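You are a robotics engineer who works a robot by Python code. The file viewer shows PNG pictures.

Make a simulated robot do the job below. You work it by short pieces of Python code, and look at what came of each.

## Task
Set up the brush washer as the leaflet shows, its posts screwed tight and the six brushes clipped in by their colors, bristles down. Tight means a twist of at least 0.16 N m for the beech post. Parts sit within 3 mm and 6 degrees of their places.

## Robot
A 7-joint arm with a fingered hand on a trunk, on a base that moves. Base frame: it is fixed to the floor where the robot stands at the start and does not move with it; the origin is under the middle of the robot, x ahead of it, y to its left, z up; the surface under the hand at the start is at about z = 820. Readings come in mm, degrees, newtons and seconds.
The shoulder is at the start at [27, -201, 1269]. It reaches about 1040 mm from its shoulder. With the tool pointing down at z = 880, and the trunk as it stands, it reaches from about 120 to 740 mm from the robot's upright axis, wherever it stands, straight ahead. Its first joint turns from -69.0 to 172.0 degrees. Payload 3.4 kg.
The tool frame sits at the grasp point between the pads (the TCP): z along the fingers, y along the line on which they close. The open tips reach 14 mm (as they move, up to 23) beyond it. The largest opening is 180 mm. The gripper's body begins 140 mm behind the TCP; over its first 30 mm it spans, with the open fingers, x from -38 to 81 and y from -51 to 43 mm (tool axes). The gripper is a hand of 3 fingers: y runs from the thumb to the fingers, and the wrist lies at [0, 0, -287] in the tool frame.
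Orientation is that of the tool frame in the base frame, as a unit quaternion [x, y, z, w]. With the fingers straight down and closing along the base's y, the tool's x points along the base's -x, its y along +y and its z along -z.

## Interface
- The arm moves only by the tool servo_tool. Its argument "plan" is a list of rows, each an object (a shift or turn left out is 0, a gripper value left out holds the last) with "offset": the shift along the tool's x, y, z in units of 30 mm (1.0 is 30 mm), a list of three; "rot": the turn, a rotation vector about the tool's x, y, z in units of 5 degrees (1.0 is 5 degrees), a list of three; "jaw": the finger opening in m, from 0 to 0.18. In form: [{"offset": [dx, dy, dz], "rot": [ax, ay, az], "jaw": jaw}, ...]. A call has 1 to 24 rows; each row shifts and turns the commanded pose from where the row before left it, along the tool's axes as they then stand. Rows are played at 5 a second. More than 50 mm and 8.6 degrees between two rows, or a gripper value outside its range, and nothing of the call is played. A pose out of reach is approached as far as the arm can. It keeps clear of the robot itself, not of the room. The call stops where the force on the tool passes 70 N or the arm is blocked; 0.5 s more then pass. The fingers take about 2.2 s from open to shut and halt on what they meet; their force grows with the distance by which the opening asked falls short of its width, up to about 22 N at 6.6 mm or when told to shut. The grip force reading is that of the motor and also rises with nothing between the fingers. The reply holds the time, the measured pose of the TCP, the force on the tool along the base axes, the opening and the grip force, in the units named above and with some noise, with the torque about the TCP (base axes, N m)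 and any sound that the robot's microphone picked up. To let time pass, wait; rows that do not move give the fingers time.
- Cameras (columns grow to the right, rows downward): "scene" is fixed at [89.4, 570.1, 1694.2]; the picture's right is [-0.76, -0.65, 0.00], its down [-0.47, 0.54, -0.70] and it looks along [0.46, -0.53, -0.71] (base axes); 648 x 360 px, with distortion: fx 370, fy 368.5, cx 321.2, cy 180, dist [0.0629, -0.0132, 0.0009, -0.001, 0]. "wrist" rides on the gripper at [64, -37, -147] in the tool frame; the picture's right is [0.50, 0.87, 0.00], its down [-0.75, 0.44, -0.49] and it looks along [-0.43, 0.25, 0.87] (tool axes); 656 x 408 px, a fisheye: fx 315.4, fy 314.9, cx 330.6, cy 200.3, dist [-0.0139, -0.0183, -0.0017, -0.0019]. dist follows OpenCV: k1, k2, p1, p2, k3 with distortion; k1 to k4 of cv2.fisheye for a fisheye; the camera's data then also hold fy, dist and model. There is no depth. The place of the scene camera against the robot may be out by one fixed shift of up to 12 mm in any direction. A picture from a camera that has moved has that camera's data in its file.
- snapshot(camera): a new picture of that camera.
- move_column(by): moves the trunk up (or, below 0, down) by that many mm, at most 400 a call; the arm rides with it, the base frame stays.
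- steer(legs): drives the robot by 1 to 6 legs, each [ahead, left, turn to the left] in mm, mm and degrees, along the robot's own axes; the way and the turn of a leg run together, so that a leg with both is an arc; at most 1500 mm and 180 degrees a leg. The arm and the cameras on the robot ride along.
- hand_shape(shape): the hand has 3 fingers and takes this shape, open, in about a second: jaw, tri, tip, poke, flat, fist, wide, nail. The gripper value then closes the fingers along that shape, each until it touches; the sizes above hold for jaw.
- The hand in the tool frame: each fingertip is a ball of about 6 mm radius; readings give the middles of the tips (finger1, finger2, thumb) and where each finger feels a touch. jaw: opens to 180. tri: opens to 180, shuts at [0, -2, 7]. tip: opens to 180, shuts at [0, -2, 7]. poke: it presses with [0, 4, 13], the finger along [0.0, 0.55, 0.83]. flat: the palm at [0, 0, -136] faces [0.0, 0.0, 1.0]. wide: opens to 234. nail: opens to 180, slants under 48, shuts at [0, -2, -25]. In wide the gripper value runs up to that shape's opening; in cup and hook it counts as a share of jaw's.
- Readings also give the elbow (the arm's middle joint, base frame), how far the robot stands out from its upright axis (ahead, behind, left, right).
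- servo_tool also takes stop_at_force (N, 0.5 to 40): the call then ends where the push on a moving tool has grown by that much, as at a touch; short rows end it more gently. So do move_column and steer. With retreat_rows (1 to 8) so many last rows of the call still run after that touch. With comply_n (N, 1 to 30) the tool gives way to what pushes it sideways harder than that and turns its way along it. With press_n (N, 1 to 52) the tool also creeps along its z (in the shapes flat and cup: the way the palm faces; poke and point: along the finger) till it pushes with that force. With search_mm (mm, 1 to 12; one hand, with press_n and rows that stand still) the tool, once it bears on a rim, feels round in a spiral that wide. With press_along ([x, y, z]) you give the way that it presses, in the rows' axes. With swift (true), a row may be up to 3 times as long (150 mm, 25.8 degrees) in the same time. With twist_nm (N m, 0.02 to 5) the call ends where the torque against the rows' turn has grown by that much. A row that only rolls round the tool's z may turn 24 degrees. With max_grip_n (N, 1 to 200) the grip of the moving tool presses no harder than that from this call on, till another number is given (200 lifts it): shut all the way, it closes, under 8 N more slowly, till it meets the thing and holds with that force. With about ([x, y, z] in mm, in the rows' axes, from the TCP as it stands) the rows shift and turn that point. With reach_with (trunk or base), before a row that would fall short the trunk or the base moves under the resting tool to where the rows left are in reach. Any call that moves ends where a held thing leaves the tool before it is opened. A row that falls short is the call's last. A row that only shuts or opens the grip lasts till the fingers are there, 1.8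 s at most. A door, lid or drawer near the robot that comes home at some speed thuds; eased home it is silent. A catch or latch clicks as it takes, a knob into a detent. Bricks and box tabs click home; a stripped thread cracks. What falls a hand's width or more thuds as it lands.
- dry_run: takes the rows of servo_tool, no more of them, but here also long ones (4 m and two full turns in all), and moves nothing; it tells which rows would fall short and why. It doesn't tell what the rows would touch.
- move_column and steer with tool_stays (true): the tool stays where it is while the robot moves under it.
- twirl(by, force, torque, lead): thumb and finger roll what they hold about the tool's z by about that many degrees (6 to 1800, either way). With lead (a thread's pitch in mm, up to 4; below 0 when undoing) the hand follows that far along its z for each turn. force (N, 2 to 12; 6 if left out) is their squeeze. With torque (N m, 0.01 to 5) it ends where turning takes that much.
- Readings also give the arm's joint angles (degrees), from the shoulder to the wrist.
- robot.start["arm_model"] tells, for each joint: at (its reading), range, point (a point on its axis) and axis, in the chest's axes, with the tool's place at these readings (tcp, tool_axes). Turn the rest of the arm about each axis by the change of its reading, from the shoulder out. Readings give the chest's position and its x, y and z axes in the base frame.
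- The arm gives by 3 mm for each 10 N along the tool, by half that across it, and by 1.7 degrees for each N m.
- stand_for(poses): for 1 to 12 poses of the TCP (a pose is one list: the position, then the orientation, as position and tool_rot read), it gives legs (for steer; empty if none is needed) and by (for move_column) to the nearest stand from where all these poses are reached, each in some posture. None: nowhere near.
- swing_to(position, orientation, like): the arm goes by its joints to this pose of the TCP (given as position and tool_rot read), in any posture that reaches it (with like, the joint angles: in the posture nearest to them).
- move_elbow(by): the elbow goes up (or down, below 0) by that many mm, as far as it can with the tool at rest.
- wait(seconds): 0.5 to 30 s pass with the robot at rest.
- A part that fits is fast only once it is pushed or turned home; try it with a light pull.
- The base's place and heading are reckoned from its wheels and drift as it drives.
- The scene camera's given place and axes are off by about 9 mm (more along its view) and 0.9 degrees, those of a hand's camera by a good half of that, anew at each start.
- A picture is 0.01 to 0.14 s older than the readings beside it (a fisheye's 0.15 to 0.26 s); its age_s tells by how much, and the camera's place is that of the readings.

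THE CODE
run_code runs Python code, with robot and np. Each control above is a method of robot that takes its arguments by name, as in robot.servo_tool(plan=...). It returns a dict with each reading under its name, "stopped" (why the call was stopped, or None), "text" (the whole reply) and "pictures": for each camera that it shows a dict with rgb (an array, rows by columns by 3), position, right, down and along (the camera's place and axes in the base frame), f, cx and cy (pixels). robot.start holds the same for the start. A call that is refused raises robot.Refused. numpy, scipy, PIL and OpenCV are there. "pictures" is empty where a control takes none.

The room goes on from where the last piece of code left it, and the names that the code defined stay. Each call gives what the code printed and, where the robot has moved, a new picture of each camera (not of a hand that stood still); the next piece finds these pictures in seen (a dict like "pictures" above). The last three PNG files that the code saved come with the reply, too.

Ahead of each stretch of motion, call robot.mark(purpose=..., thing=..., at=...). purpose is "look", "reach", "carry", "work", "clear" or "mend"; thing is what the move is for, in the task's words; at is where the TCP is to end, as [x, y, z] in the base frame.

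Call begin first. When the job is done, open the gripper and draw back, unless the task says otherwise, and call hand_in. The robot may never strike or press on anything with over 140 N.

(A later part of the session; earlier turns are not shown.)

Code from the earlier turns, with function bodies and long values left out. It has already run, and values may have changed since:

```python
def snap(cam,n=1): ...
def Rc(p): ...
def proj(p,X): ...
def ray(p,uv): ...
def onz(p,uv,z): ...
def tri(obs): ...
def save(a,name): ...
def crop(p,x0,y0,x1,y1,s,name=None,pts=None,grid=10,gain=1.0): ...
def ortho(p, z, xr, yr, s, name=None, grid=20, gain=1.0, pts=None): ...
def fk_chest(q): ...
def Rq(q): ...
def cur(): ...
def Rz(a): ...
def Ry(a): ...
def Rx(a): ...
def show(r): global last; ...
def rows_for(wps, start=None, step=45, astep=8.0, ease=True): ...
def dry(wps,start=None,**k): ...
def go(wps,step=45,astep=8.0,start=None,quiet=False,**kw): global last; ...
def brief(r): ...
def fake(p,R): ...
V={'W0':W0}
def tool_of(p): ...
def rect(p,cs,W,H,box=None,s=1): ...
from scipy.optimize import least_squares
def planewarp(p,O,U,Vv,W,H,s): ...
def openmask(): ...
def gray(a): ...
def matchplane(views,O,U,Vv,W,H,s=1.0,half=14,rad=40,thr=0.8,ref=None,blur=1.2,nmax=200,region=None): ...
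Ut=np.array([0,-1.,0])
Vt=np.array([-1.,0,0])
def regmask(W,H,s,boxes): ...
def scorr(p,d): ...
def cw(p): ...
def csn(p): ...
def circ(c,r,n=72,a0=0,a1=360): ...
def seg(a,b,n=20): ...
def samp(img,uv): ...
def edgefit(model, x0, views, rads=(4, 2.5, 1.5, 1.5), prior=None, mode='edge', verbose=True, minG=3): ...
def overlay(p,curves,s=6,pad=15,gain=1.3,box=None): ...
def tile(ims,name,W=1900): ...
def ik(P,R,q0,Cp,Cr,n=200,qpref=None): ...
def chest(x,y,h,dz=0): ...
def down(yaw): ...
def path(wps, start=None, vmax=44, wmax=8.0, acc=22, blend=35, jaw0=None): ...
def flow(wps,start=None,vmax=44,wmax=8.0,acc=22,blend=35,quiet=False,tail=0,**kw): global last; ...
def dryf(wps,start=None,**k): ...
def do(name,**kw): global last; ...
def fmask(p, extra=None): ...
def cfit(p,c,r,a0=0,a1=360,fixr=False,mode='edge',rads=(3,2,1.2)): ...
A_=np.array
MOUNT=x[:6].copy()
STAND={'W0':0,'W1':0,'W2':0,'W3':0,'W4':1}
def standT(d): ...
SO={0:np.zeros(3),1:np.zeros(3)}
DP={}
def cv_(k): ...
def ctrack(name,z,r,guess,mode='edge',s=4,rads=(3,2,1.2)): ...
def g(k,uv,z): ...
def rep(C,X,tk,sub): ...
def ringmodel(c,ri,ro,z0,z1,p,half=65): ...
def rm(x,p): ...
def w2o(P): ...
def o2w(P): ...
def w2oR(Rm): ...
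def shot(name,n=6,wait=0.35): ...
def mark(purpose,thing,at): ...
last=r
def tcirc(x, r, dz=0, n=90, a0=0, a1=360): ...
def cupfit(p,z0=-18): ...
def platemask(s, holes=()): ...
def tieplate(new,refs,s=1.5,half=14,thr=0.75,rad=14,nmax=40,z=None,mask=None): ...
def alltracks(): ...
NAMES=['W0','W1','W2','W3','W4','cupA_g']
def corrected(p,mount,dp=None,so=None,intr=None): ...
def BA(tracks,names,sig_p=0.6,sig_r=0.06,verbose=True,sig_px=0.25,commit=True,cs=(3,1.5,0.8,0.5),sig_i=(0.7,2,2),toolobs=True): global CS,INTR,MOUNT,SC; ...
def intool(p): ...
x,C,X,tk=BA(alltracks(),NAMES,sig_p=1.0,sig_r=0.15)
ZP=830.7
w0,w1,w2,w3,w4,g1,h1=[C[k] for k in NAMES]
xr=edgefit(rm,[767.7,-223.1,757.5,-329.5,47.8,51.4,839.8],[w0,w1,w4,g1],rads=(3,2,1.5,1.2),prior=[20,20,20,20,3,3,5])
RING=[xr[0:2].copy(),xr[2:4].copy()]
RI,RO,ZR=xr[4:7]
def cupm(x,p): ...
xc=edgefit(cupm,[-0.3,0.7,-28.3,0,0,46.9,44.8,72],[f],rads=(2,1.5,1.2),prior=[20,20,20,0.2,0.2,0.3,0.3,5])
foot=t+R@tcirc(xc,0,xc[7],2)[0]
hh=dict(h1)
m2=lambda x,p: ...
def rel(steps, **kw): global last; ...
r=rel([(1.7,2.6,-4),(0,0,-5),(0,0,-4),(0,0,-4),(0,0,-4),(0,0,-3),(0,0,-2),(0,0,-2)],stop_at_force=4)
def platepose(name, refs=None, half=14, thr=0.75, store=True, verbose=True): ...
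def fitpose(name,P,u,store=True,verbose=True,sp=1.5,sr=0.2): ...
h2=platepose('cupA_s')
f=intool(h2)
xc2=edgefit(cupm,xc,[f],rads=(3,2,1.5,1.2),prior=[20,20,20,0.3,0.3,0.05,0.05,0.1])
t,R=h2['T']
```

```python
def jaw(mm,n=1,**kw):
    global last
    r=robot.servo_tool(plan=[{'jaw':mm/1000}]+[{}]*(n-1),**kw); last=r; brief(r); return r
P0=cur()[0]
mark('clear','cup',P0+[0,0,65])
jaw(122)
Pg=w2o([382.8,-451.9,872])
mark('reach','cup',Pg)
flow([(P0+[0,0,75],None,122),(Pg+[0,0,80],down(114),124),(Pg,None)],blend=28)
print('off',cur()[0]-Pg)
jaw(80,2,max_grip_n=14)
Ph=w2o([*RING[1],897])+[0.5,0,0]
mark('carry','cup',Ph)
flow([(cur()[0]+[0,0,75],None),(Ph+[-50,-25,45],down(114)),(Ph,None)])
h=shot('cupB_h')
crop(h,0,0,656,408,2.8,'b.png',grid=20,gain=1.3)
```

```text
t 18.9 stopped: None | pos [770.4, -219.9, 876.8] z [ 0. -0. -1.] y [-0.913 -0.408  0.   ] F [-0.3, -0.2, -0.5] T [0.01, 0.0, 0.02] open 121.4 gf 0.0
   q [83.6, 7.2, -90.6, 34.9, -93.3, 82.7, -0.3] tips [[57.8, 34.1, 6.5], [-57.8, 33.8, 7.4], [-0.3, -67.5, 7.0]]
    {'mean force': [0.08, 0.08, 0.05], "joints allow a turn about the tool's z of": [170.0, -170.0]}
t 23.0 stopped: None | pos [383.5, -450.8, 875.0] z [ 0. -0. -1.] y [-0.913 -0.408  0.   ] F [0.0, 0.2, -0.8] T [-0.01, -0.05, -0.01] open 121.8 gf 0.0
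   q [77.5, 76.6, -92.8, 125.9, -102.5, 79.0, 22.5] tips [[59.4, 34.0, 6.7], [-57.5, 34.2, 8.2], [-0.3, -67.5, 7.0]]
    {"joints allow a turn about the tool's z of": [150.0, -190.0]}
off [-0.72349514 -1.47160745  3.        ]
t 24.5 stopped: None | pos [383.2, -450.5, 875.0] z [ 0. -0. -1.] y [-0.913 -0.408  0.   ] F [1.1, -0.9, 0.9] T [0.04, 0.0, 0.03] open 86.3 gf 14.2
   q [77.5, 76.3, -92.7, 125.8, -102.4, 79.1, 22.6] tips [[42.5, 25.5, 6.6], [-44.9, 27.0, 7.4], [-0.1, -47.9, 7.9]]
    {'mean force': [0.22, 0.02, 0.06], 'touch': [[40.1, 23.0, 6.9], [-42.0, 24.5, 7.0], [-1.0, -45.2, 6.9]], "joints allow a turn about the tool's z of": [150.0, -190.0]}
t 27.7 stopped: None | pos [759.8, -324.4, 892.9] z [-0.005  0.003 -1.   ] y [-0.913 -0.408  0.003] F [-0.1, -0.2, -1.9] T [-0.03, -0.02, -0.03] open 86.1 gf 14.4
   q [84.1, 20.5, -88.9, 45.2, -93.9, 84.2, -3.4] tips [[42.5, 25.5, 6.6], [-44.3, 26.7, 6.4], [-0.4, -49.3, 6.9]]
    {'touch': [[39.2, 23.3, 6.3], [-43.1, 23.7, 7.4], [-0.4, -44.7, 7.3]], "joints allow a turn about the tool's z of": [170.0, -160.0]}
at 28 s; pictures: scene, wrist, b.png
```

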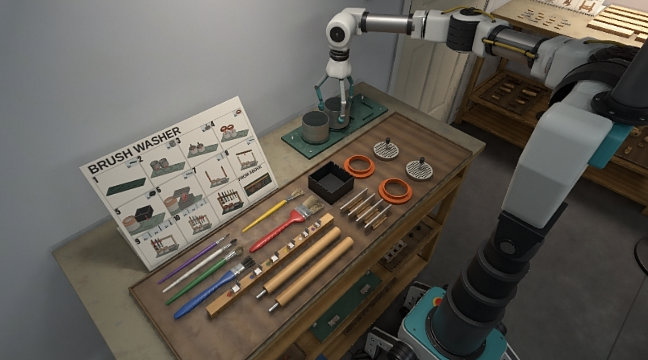

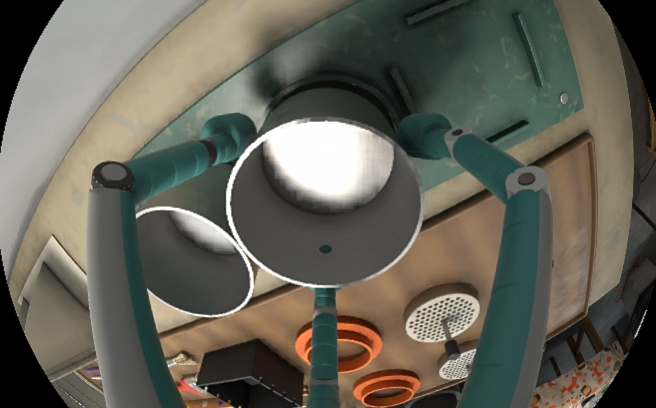

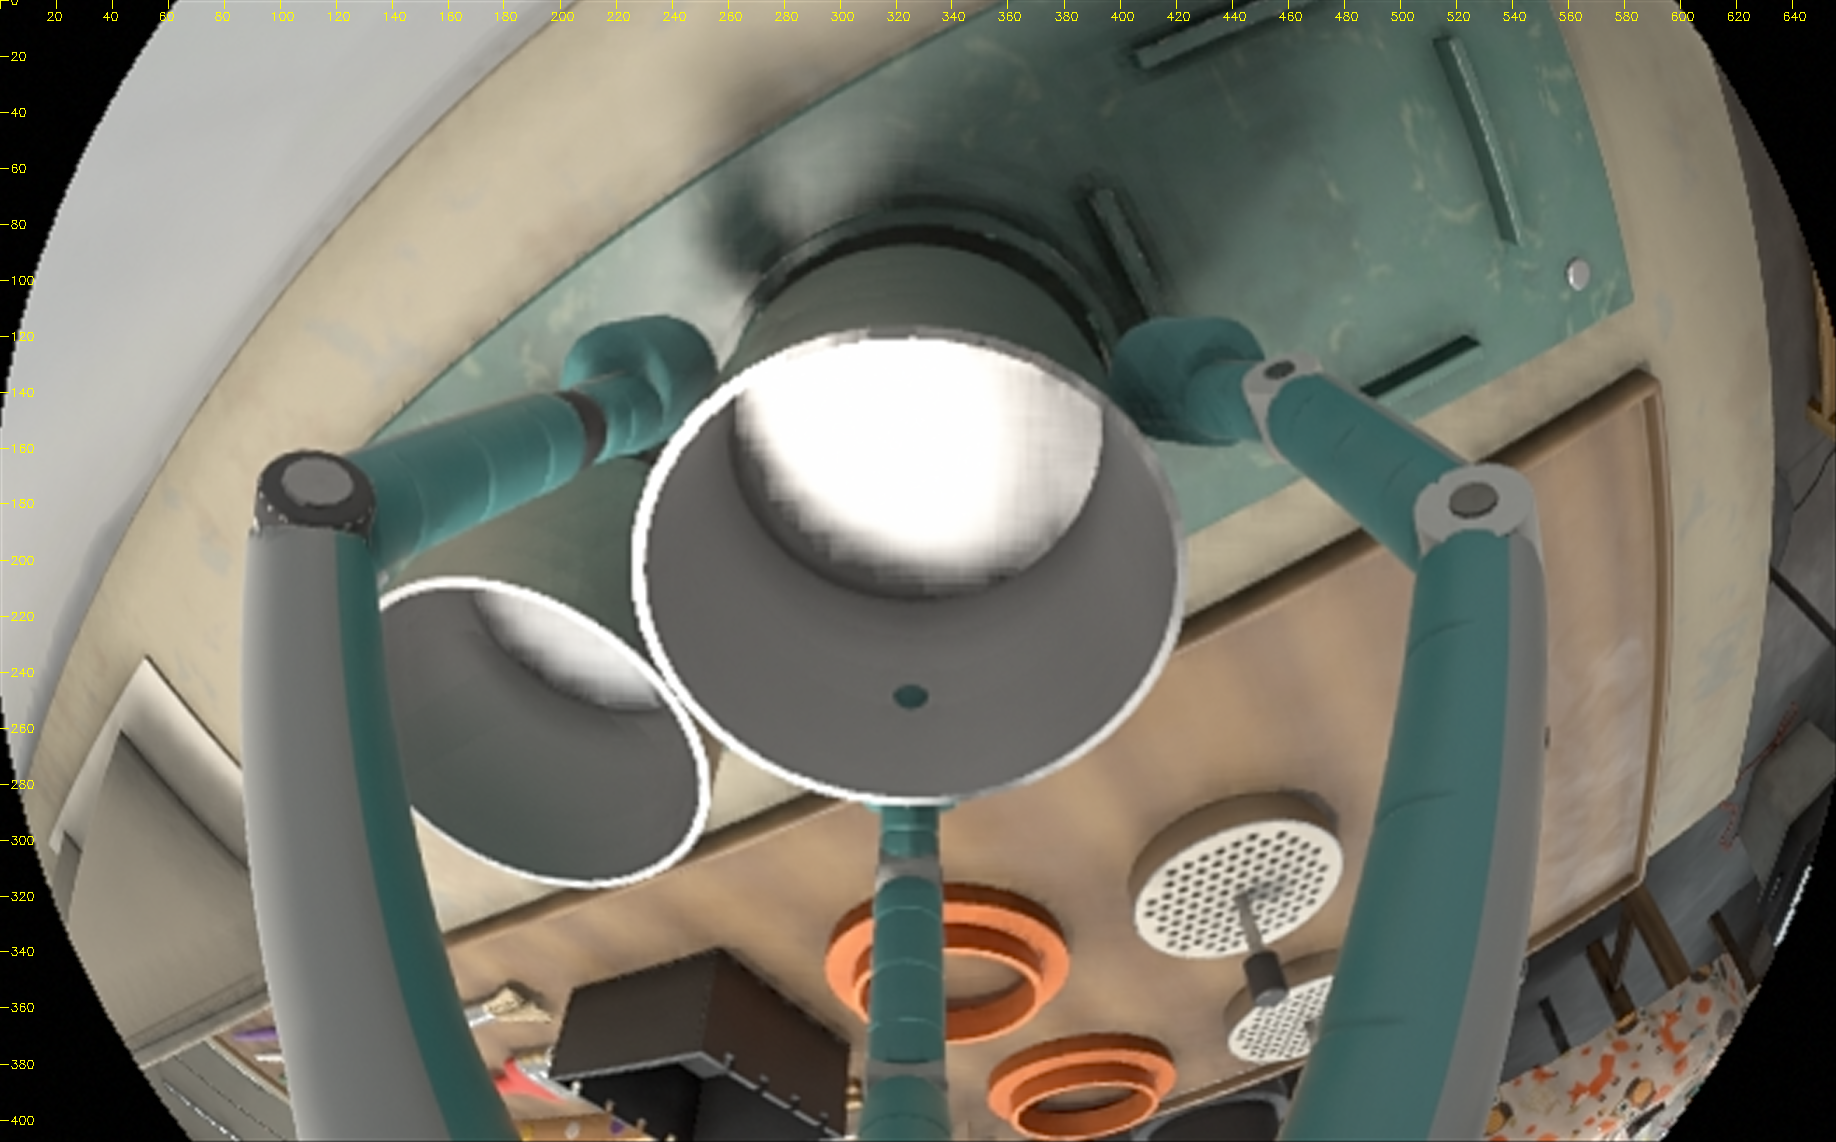

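```python
f=intool(h); f.pop('mask')
xc3=edgefit(cupm,[-1.5,1.5,-24.5,0,0,47,44.7,73.5],[f],rads=(4,3,2,1.5,1.2),prior=[20,20,20,0.3,0.3,0.05,0.05,0.1])
h=platepose('cupB_h',refs=['cupA_h','cupA_s','W4','cupA_g','W0'])
t,R=h['T']; foot=t+R@tcirc(xc3,0,xc3[7],2)[0]; print('foot',foot.round(1),'ring',RING[1])
hh=dict(h); hh.pop('mask')
m2=lambda x,p:[(circ((x[0],x[1],ZR),RO,30,-90,10),'edge'),(circ((x[0],x[1],ZR),RI,30,-90,10),'edge')]
x2=edgefit(m2,RING[1],[hh],rads=(2,1.5,1.2),minG=1)
crop(h,240,0,530,150,6.4,'a.png',gain=1.9,pts=proj(h,np.vstack([circ((*RING[1],ZR),RO),circ((*RING[1],ZR),RI),t+tcirc(xc3,xc3[5],xc3[7],30,-75,15)@R.T,t+tcirc(xc3,xc3[5],0)@R.T])))
```

```text
[ -3.1   1.1 -24.8   0.4   0.4  47.   44.7  73.5] n 178 med 0.11
cupB_h pose corr [-0.73 -0.6  -0.42  0.03 -0.02  0.25] n 3 med px 0.07
foot [ 756.5 -326.9  845.7] ring [ 757.9258211  -329.75879804]
[ 758.  -330.5] n 59 med 0.4
at 28 s; pictures: a.png
```

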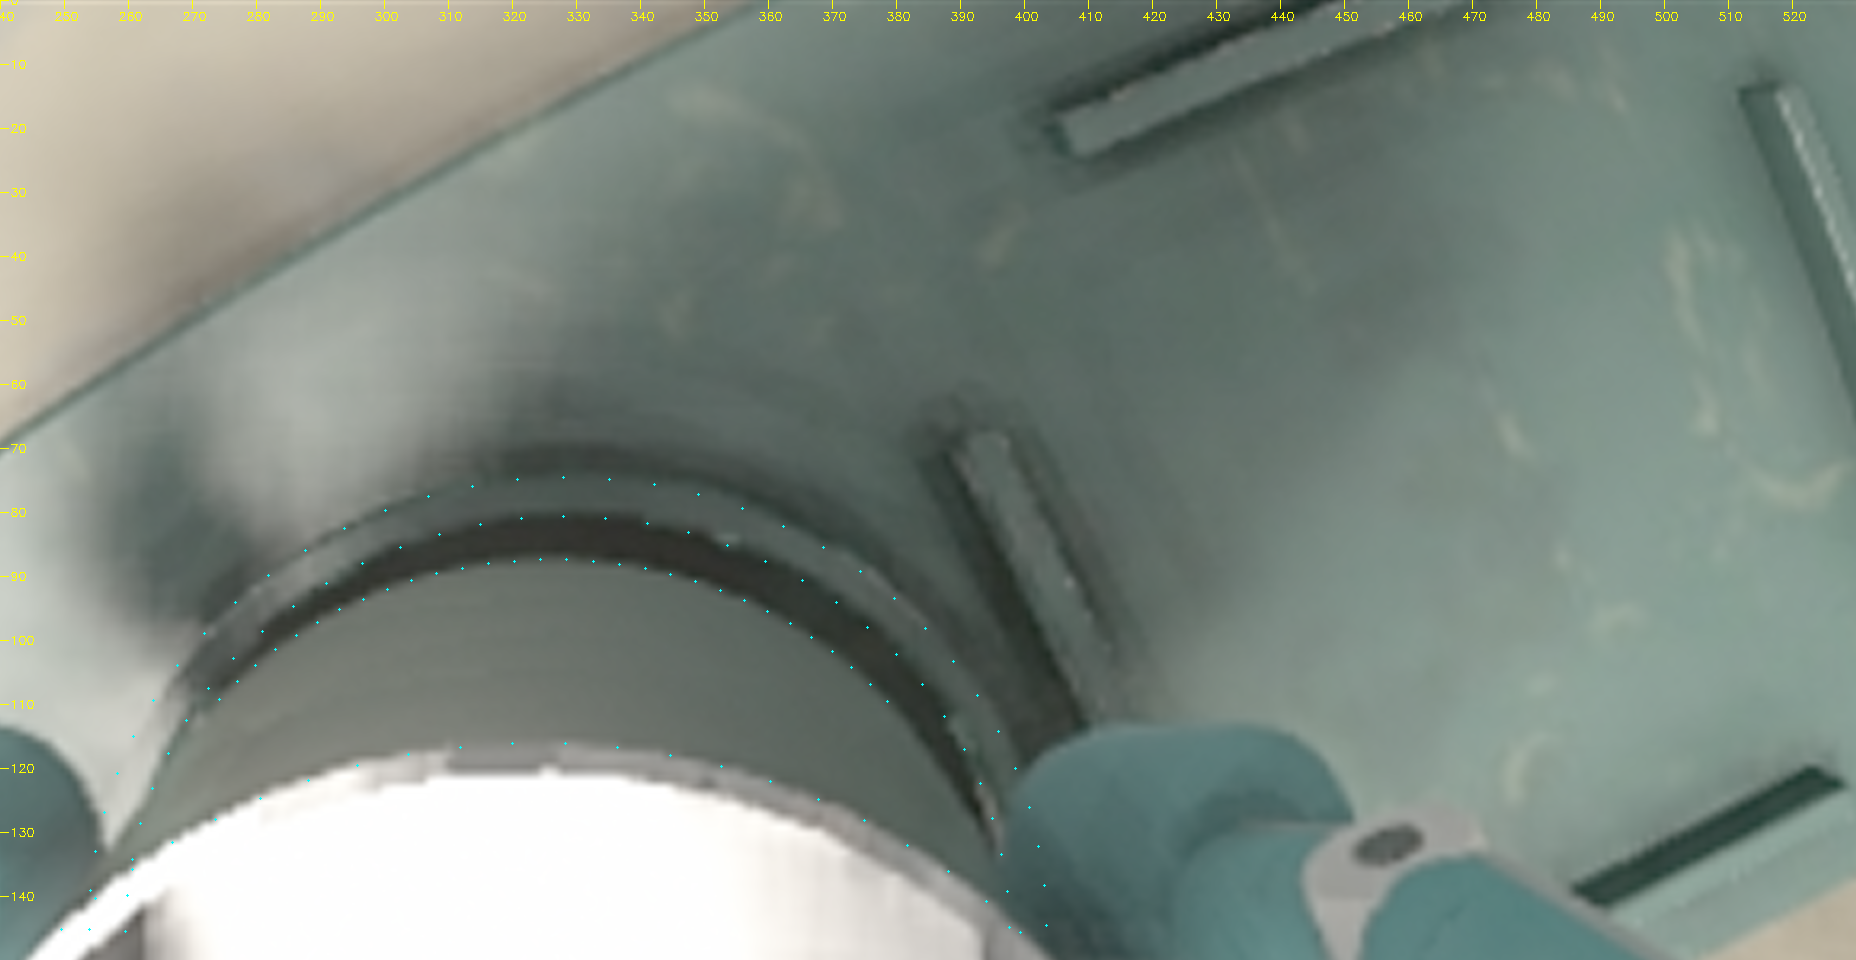

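```python
r=rel([(1.7,-3.2,-0.5),(0,0,-2.5),(0,0,-4),(0,0,-4),(0,0,-3),(0,0,-2),(0,0,-2)],stop_at_force=4)
h=shot('cupB_s')
f=intool(h); f.pop('mask')
xc3=edgefit(cupm,xc3,[f],rads=(3,2,1.5,1.2),prior=[20,20,20,0.3,0.3,0.05,0.05,0.1])
t,R=h['T']; print('rim',(t+R@xc3[:3]).round(1))
crop(h,240,0,530,150,6.4,'a.png',gain=1.9)
```

```text
t 29.7 stopped: stopped in row 7: the force on the tool changed by as much as was asked; the commanded pose now lies on the row's line, as far along as the tool got | pos [761.5, -328.2, 881.7] z [-0.007  0.004 -1.   ] y [-0.917 -0.399  0.004] F [-1.9, 0.5, -0.6] T [0.05, 0.06, 0.0] open 86.2 gf 13.7
   q [83.1, 20.3, -89.0, 43.6, -94.0, 83.2, -4.1] tips [[41.6, 25.5, 6.6], [-46.2, 26.1, 7.5], [-0.1, -47.7, 6.8]]
    {'touch': [[37.7, 23.2, 7.1], [-42.9, 24.5, 6.4], [-1.4, -45.1, 6.0]], "joints allow a turn about the tool's z of": [170.0, -160.0], 'stopped in row 7': "the force on the tool changed by as much as was asked; the commanded pose now lies on the row's line, as far along as the tool got"}
[ -3.8   1.2 -24.4  -0.1  -0.3  47.   44.7  73.3] n 180 med 0.22
rim [ 758.1 -328.5  905.7]
at 30 s; pictures: scene, wrist, a.png
```

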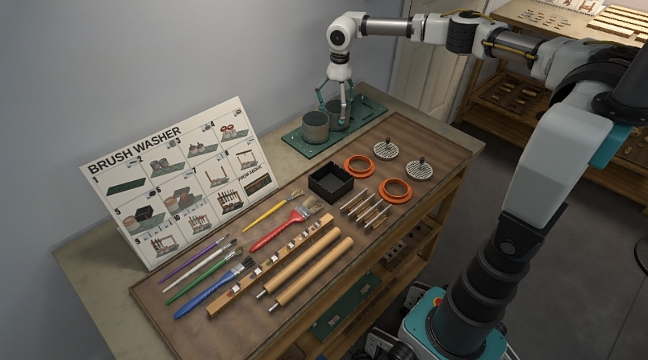

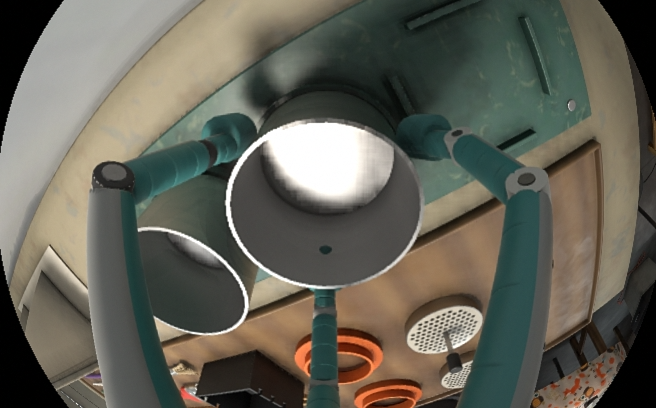

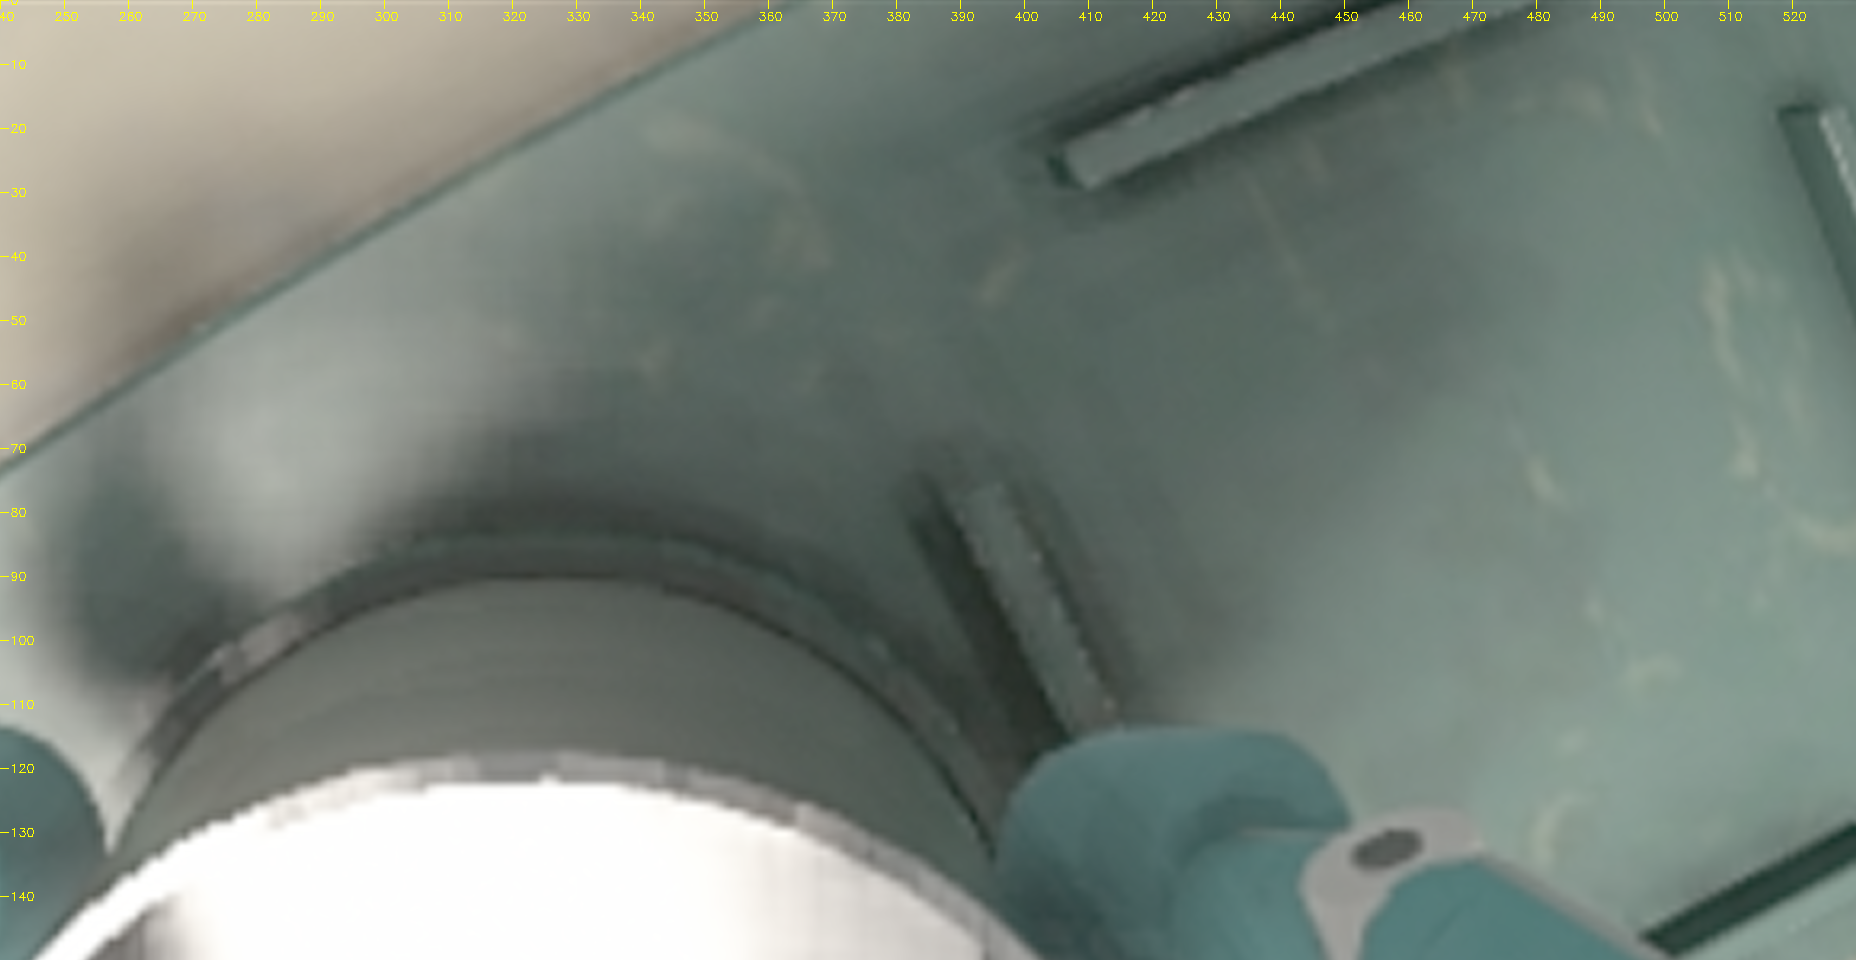

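```python
def silh(c,r,z0,z1,p,n=10):
    az=np.arctan2(p['position'][1]-c[1],p['position'][0]-c[0]); out=[]
    for s in (1,-1):
        q=np.array([c[0]+r*np.cos(az+s*np.pi/2),c[1]+r*np.sin(az+s*np.pi/2)]); out.append(seg((*q,z0),(*q,z1),n))
    return out
def az_(p,c): return np.degrees(np.arctan2(p['position'][1]-c[1],p['position'][0]-c[0]))
def sievem(x,p):
    c=x[:2]; a=az_(p,c)
    return [circ((*c,x[2]),x[3],48),circ((*c,x[4]),x[3],14,a-50,a+50),circ((*c,x[5]),x[6],16),circ((*c,x[7]),x[6],8,a-60,a+60)]+silh(c,x[6],x[7]+2,x[5]-2,p)
vs=[cv_(k) for k in ('W3','W4','cupA_g','cupB_h')]
for v in vs: v.pop('mask')
xa=edgefit(sievem,[533.8,-319.4,839,43.5,827,885,6.5,866],vs,rads=(3,2,1.5,1.2),prior=[20]*8)
vb=[cv_(k) for k in ('W0','W3','W4')]
xb=edgefit(sievem,[398.6,-309.2,*xa[2:]],vb,rads=(3,2,1.5,1.2),prior=[20,20,1,1,1,1,1,1])
tile([overlay(v,sievem(xa,v),s=5,pad=6) for v in vs]+[overlay(v,sievem(xb,v),s=5,pad=6) for v in vb],'a.png')
```

```text
[ 533.  -319.4  839.    43.2  824.7  888.1    6.9  865.6] n 358 med 0.28
[ 398.  -308.9  838.1   43.   824.8  888.7    6.9  871.4] n 211 med 0.18
at 30 s; pictures: a.png
```

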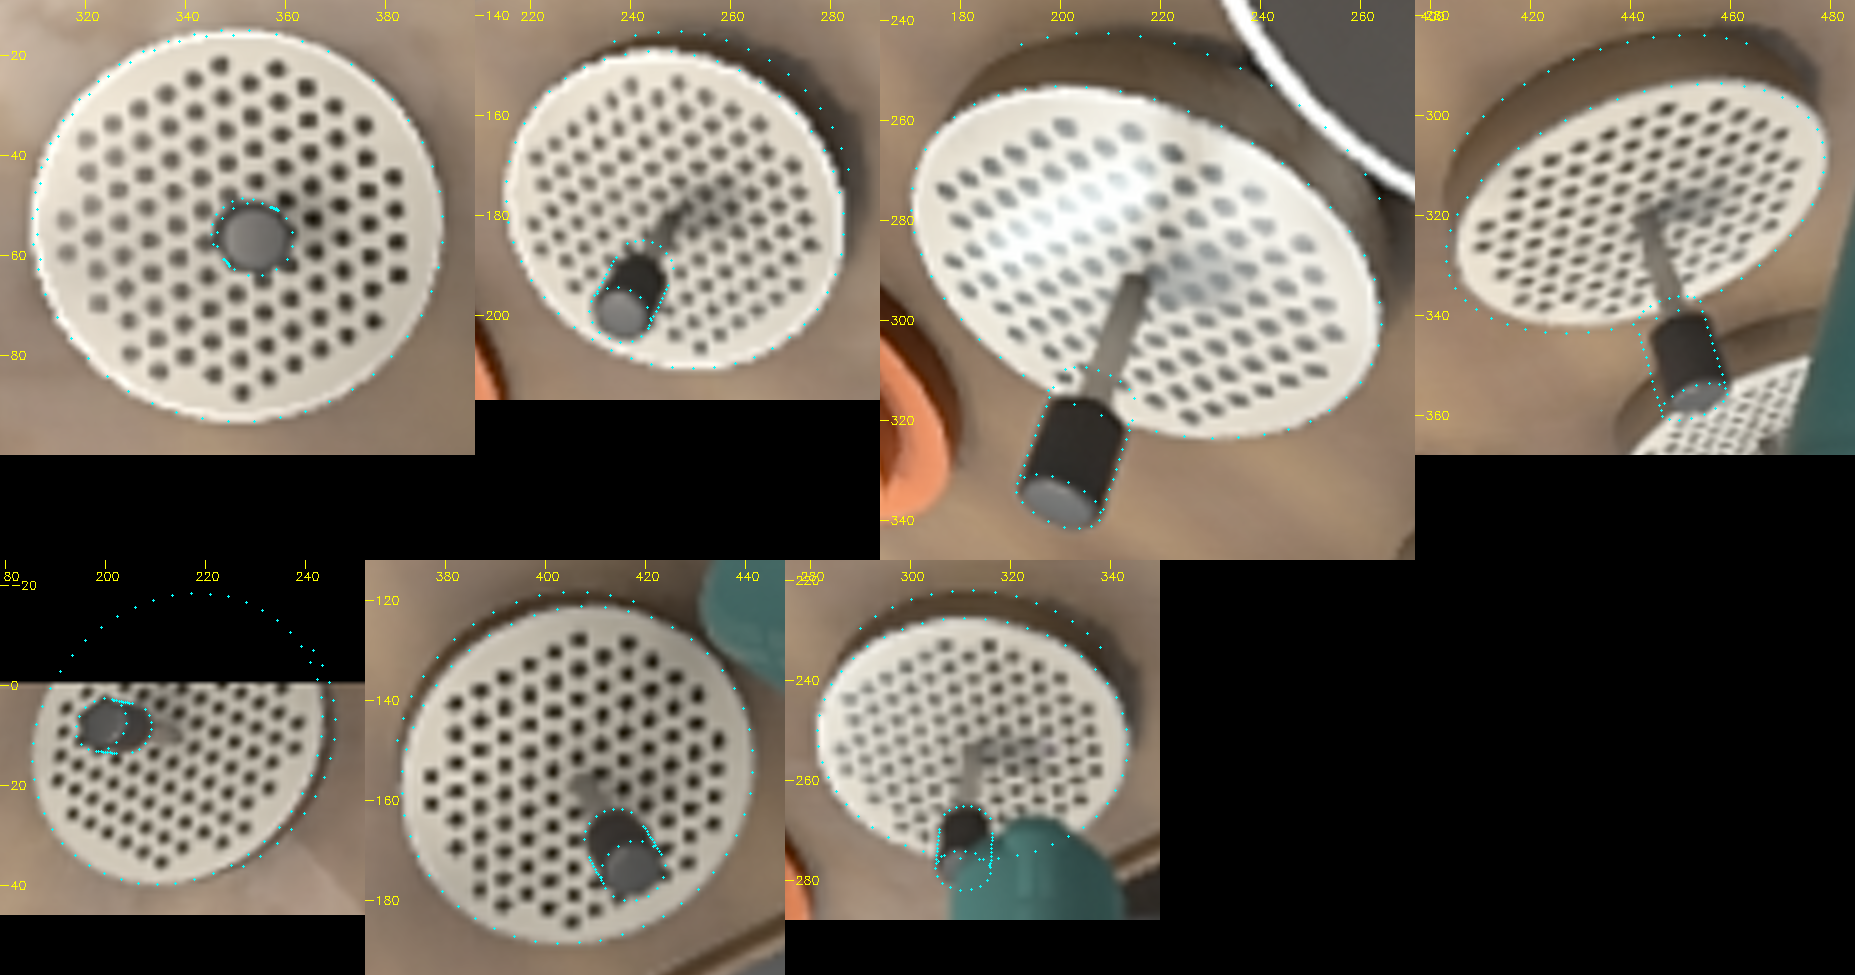

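```python
P0=cur()[0]
mark('clear','cup',P0+[0,0,65])
jaw(112)
Pg=w2o([533,-319.4,887.5])
mark('reach','sieve',Pg)
flow([(P0+[0,0,62],None,112),(P0+[-60,0,68],None,38),(Pg+[0,0,50],down(114),38),(Pg+[0,0,28],None,38)],blend=25)
h=shot('sieveA_a')
xx=edgefit(sievem,xa,[h],rads=(5,3,2,1.2),prior=[20,20,.5,.1,.5,.5,.1,.5])
crop(h,0,0,656,408,2.8,'b.png',grid=20,gain=1.3,pts=proj(h,np.vstack(sievem(xx,h))))
s=snap('scene',6); crop(s,340,0,450,170,8,'a.png',gain=1.4)
```

```text
t 31.8 stopped: None | pos [761.6, -328.4, 881.7] z [-0.005  0.003 -1.   ] y [-0.916 -0.401  0.003] F [0.2, -0.3, 0.0] T [-0.02, -0.02, 0.01] open 110.7 gf 0.1
   q [83.1, 20.4, -89.0, 44.1, -94.1, 83.1, -3.9] tips [[52.5, 31.5, 7.3], [-53.5, 31.4, 6.8], [-0.1, -62.0, 7.2]]
    {'mean force': [-0.43, 0.47, -0.08], "joints allow a turn about the tool's z of": [170.0, -160.0]}
t 34.1 stopped: None | pos [533.8, -315.8, 914.5] z [ 0.004  0.002 -1.   ] y [-0.913 -0.408 -0.004] F [-0.5, -0.3, 0.2] T [0.0, 0.0, -0.01] open 37.5 gf 0.1
   q [83.3, 45.4, -89.1, 103.1, -97.0, 86.6, 29.7] tips [[22.1, 12.7, 6.4], [-21.9, 13.2, 6.5], [0.5, -25.3, 6.9]]
    {"joints allow a turn about the tool's z of": [140.0, -200.0]}
[ 532.  -316.4  839.2   43.2  824.7  888.5    7.   864.9] n 22 med 0.41
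at 34 s; pictures: scene, wrist, b.png, a.png
```

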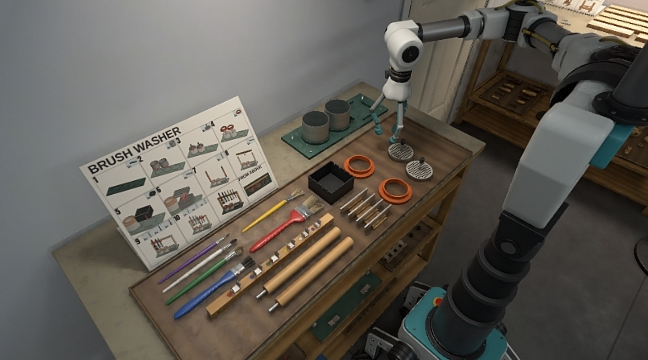

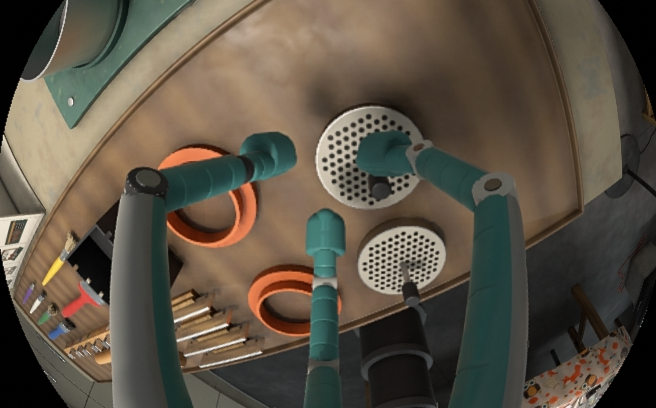

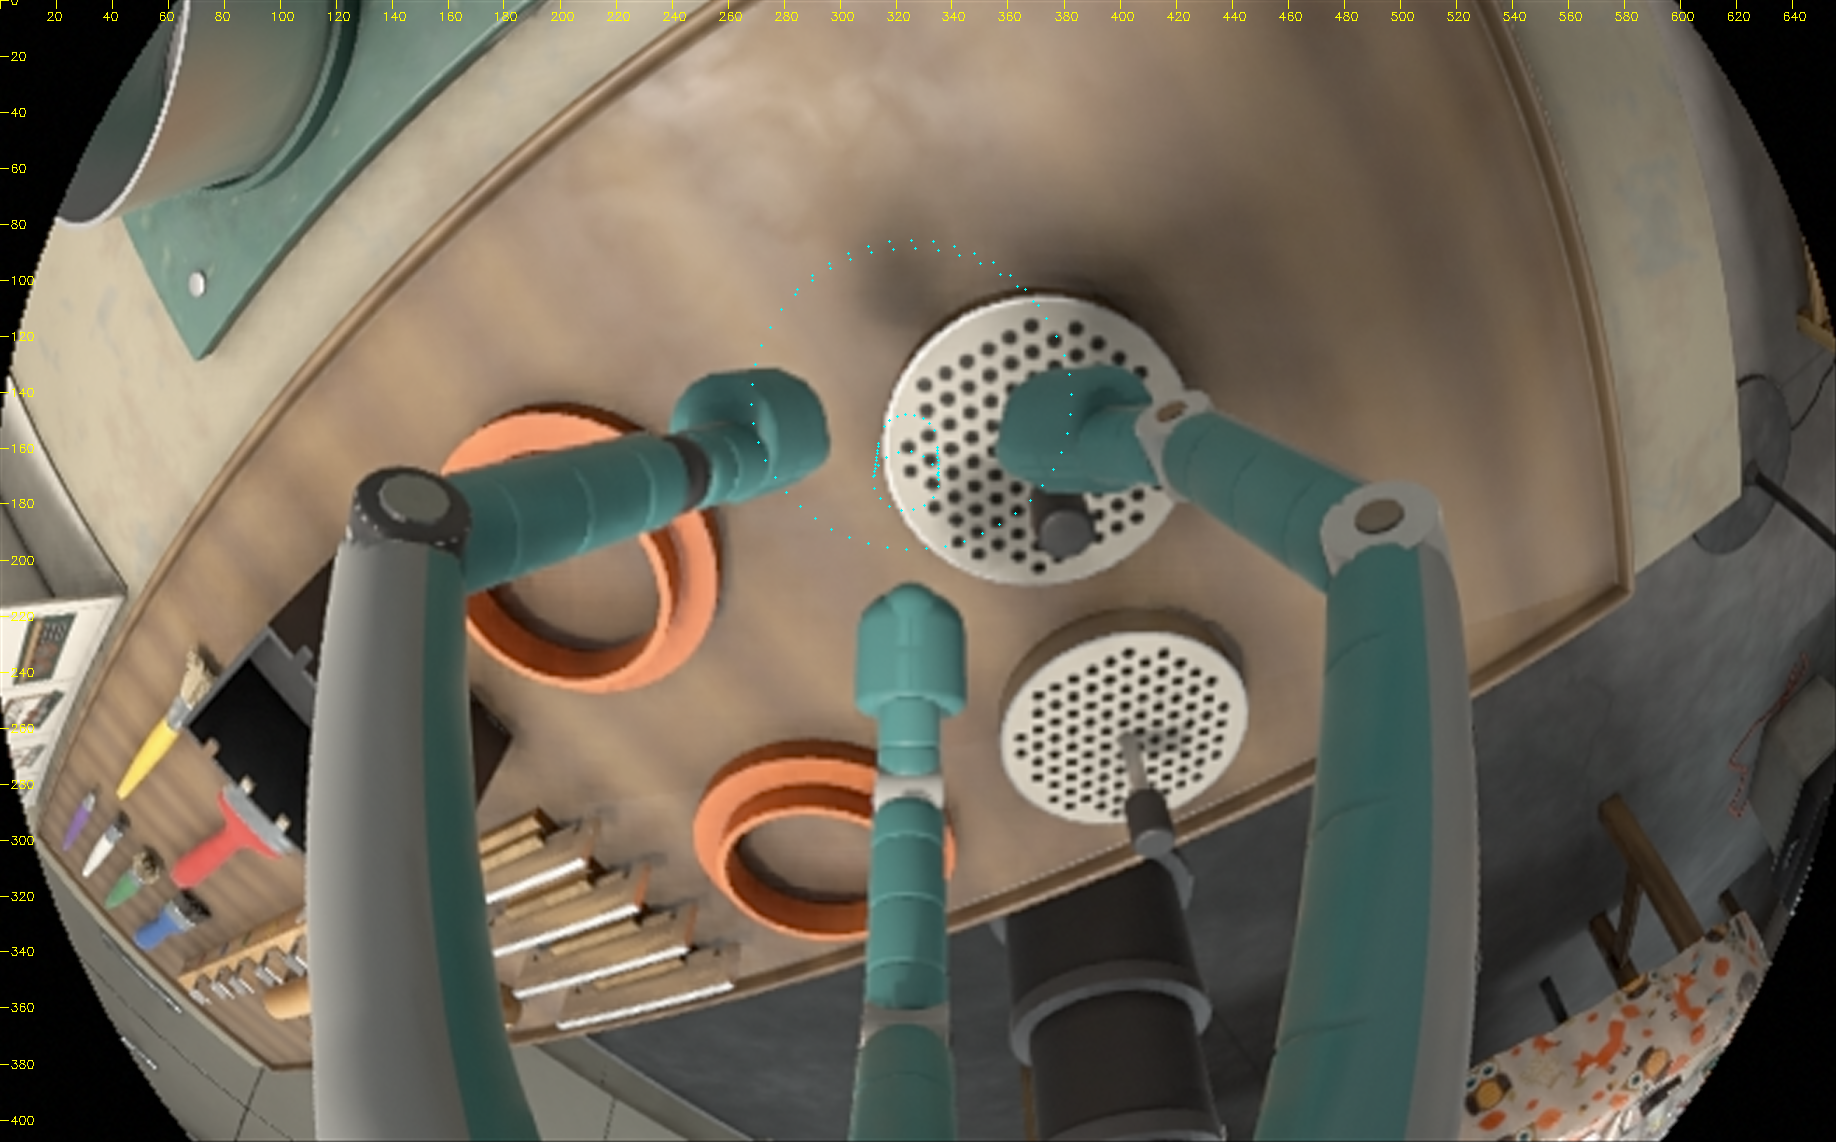

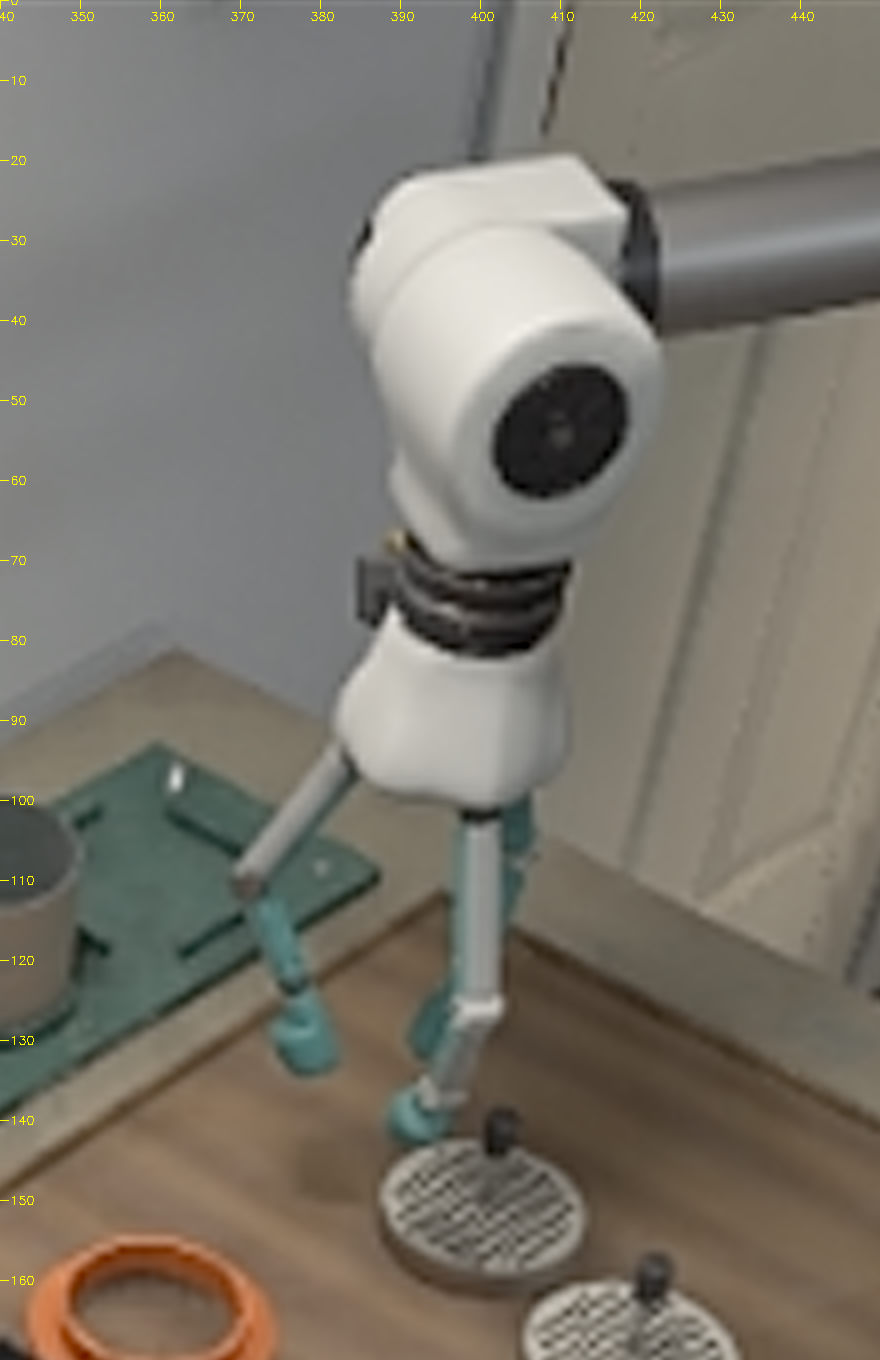

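```python
c=onz(h,[380.5,190.5],888.5)[0]; print(c)
hh=dict(h); hh.pop('mask')
xx=edgefit(lambda x,p:[circ((*x[:2],x[2]),43.1,60),circ((*x[:2],x[2]+49.7),6.5,16)],[c[0],c[1],838.5],[hh],rads=(4,3,2,1.2),prior=[20,20,3])
c2=onz(h,[412,301],888.5)[0]
xb2=edgefit(lambda x,p:[circ((*x[:2],x[2]),43.1,60),circ((*x[:2],x[2]+49.7),6.5,16)],[c2[0],c2[1],838.5],[hh],rads=(4,3,2,1.2),prior=[20,20,3])
rows=path([(P0+[0,0,62],None,112),(P0+[-60,0,68],None,38),(Pg+[0,0,50],down(114),38),(Pg+[0,0,28],None,38)],start=(P0,down(113.6)),blend=25)
p=P0.copy()
for r_ in rows:
    p=p+down(114)@np.array(r_['offset'])*30; print(p.round(0),r_['jaw'])
sc_=csn(s); t,R=h['T']; tips=t+np.array(last['fingertips'])@R.T
crop(s,360,90,420,165,14,'a.png',gain=1.4,pts=proj(sc_,np.vstack([tips,t])))
crop(h,220,110,440,290,7,'b.png',gain=1.4,pts=proj(h,np.vstack([tips,t])))
```

```text
[ 500.93817443 -338.18618575  888.5       ]
[ 501.6 -338.3  839.6] n 69 med 0.15
[ 395.5 -307.9  837.9] n 74 med 0.15
[ 762. -328.  901.] 0.112
[ 757. -328.  936.] 0.112
[ 726. -328.  947.] 0.038
[ 687. -328.  948.] 0.038
[ 648. -325.  946.] 0.038
[ 610. -323.  943.] 0.038
[ 571. -320.  940.] 0.038
[ 536. -318.  934.] 0.038
[ 534. -318.  915.] 0.038
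at 34 s; pictures: a.png, b.png
```

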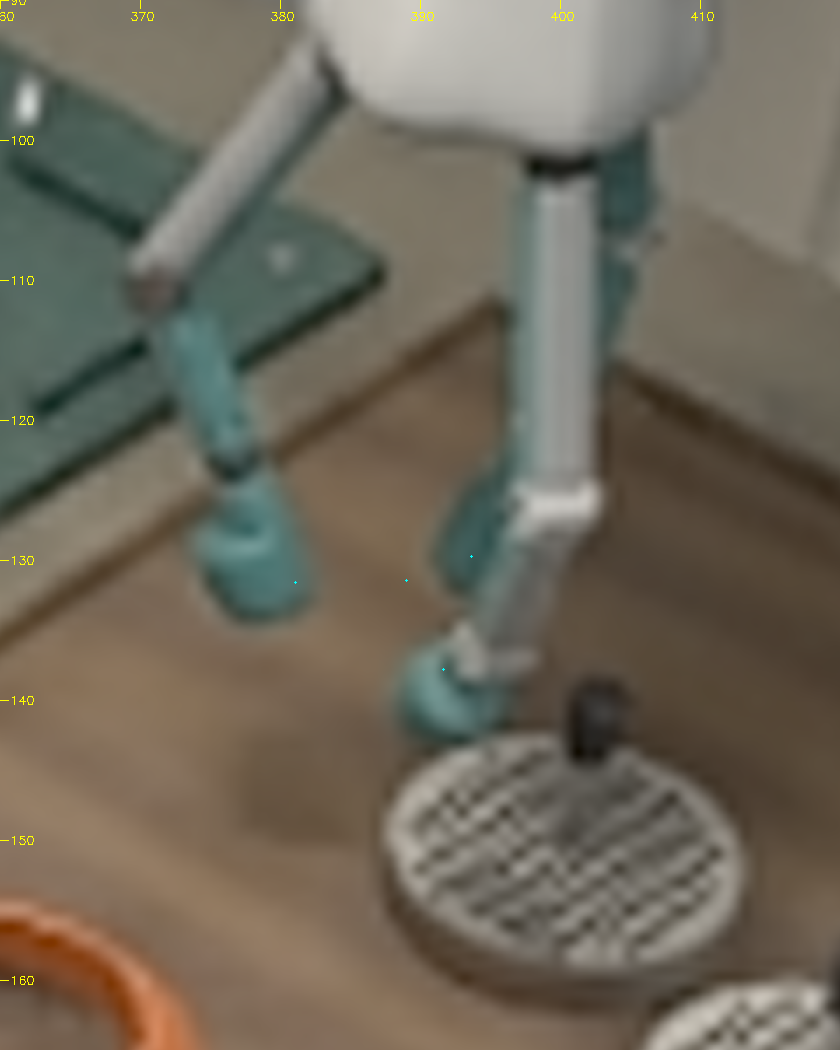

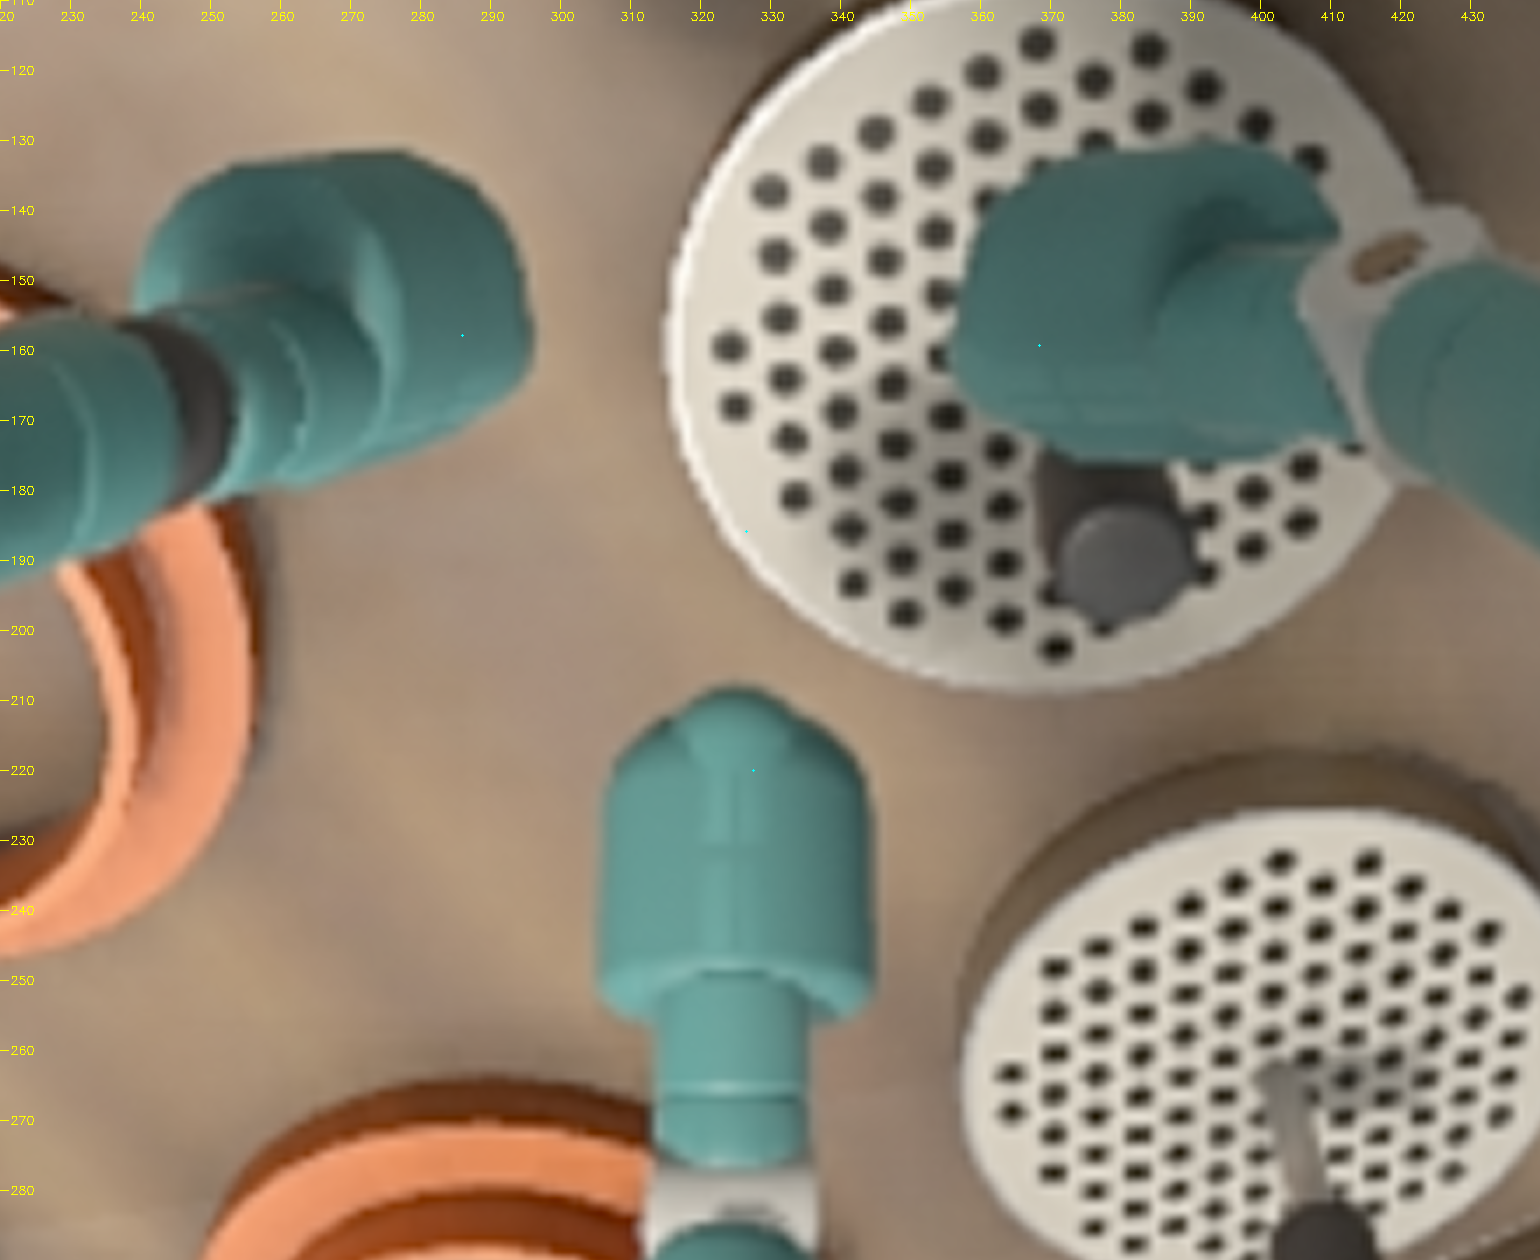

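```python
def tw(h):  # offset from the view's corrected tool position to the reading
    return cur()[0]-h['T'][0]
Pg=A_([501.6,-338.3,888.2])+tw(h)
mark('reach','sieve',Pg)
flow([(Pg+[0,0,24],None,38),(Pg,None)],vmax=20,acc=10,blend=8)
print('off',cur()[0]-Pg)
jaw(0,2,max_grip_n=14)
g=shot('sieveA_g')
crop(g,180,60,470,320,5,'a.png',grid=20,gain=1.3)
```

```text
t 35.9 stopped: None | pos [502.8, -336.0, 889.7] z [ 0.004  0.002 -1.   ] y [-0.914 -0.406 -0.004] F [-1.3, 0.6, -0.7] T [0.01, 0.0, -0.01] open 38.0 gf 0.1
   q [81.8, 50.1, -91.5, 108.7, -99.0, 83.7, 31.0] tips [[22.1, 12.7, 6.4], [-21.9, 13.2, 6.5], [0.5, -25.3, 6.9]]
    {"joints allow a turn about the tool's z of": [140.0, -200.0]}
off [ 0.91547879 -2.37243061  1.87173665]
t 38.1 stopped: None | pos [502.8, -335.9, 889.6] z [ 0.004  0.002 -1.   ] y [-0.914 -0.406 -0.004] F [0.6, -0.5, -0.4] T [0.0, 0.0, 0.0] open 0.2 gf 14.4
   q [81.8, 50.1, -91.5, 108.7, -99.1, 83.6, 31.0] tips [[5.3, 3.3, 7.7], [-2.8, 4.2, 7.8], [0.4, -2.8, 6.6]]
    {'mean force': [0.08, 0.02, 0.18], "joints allow a turn about the tool's z of": [140.0, -200.0]}
at 38 s; pictures: scene, wrist, a.png
```

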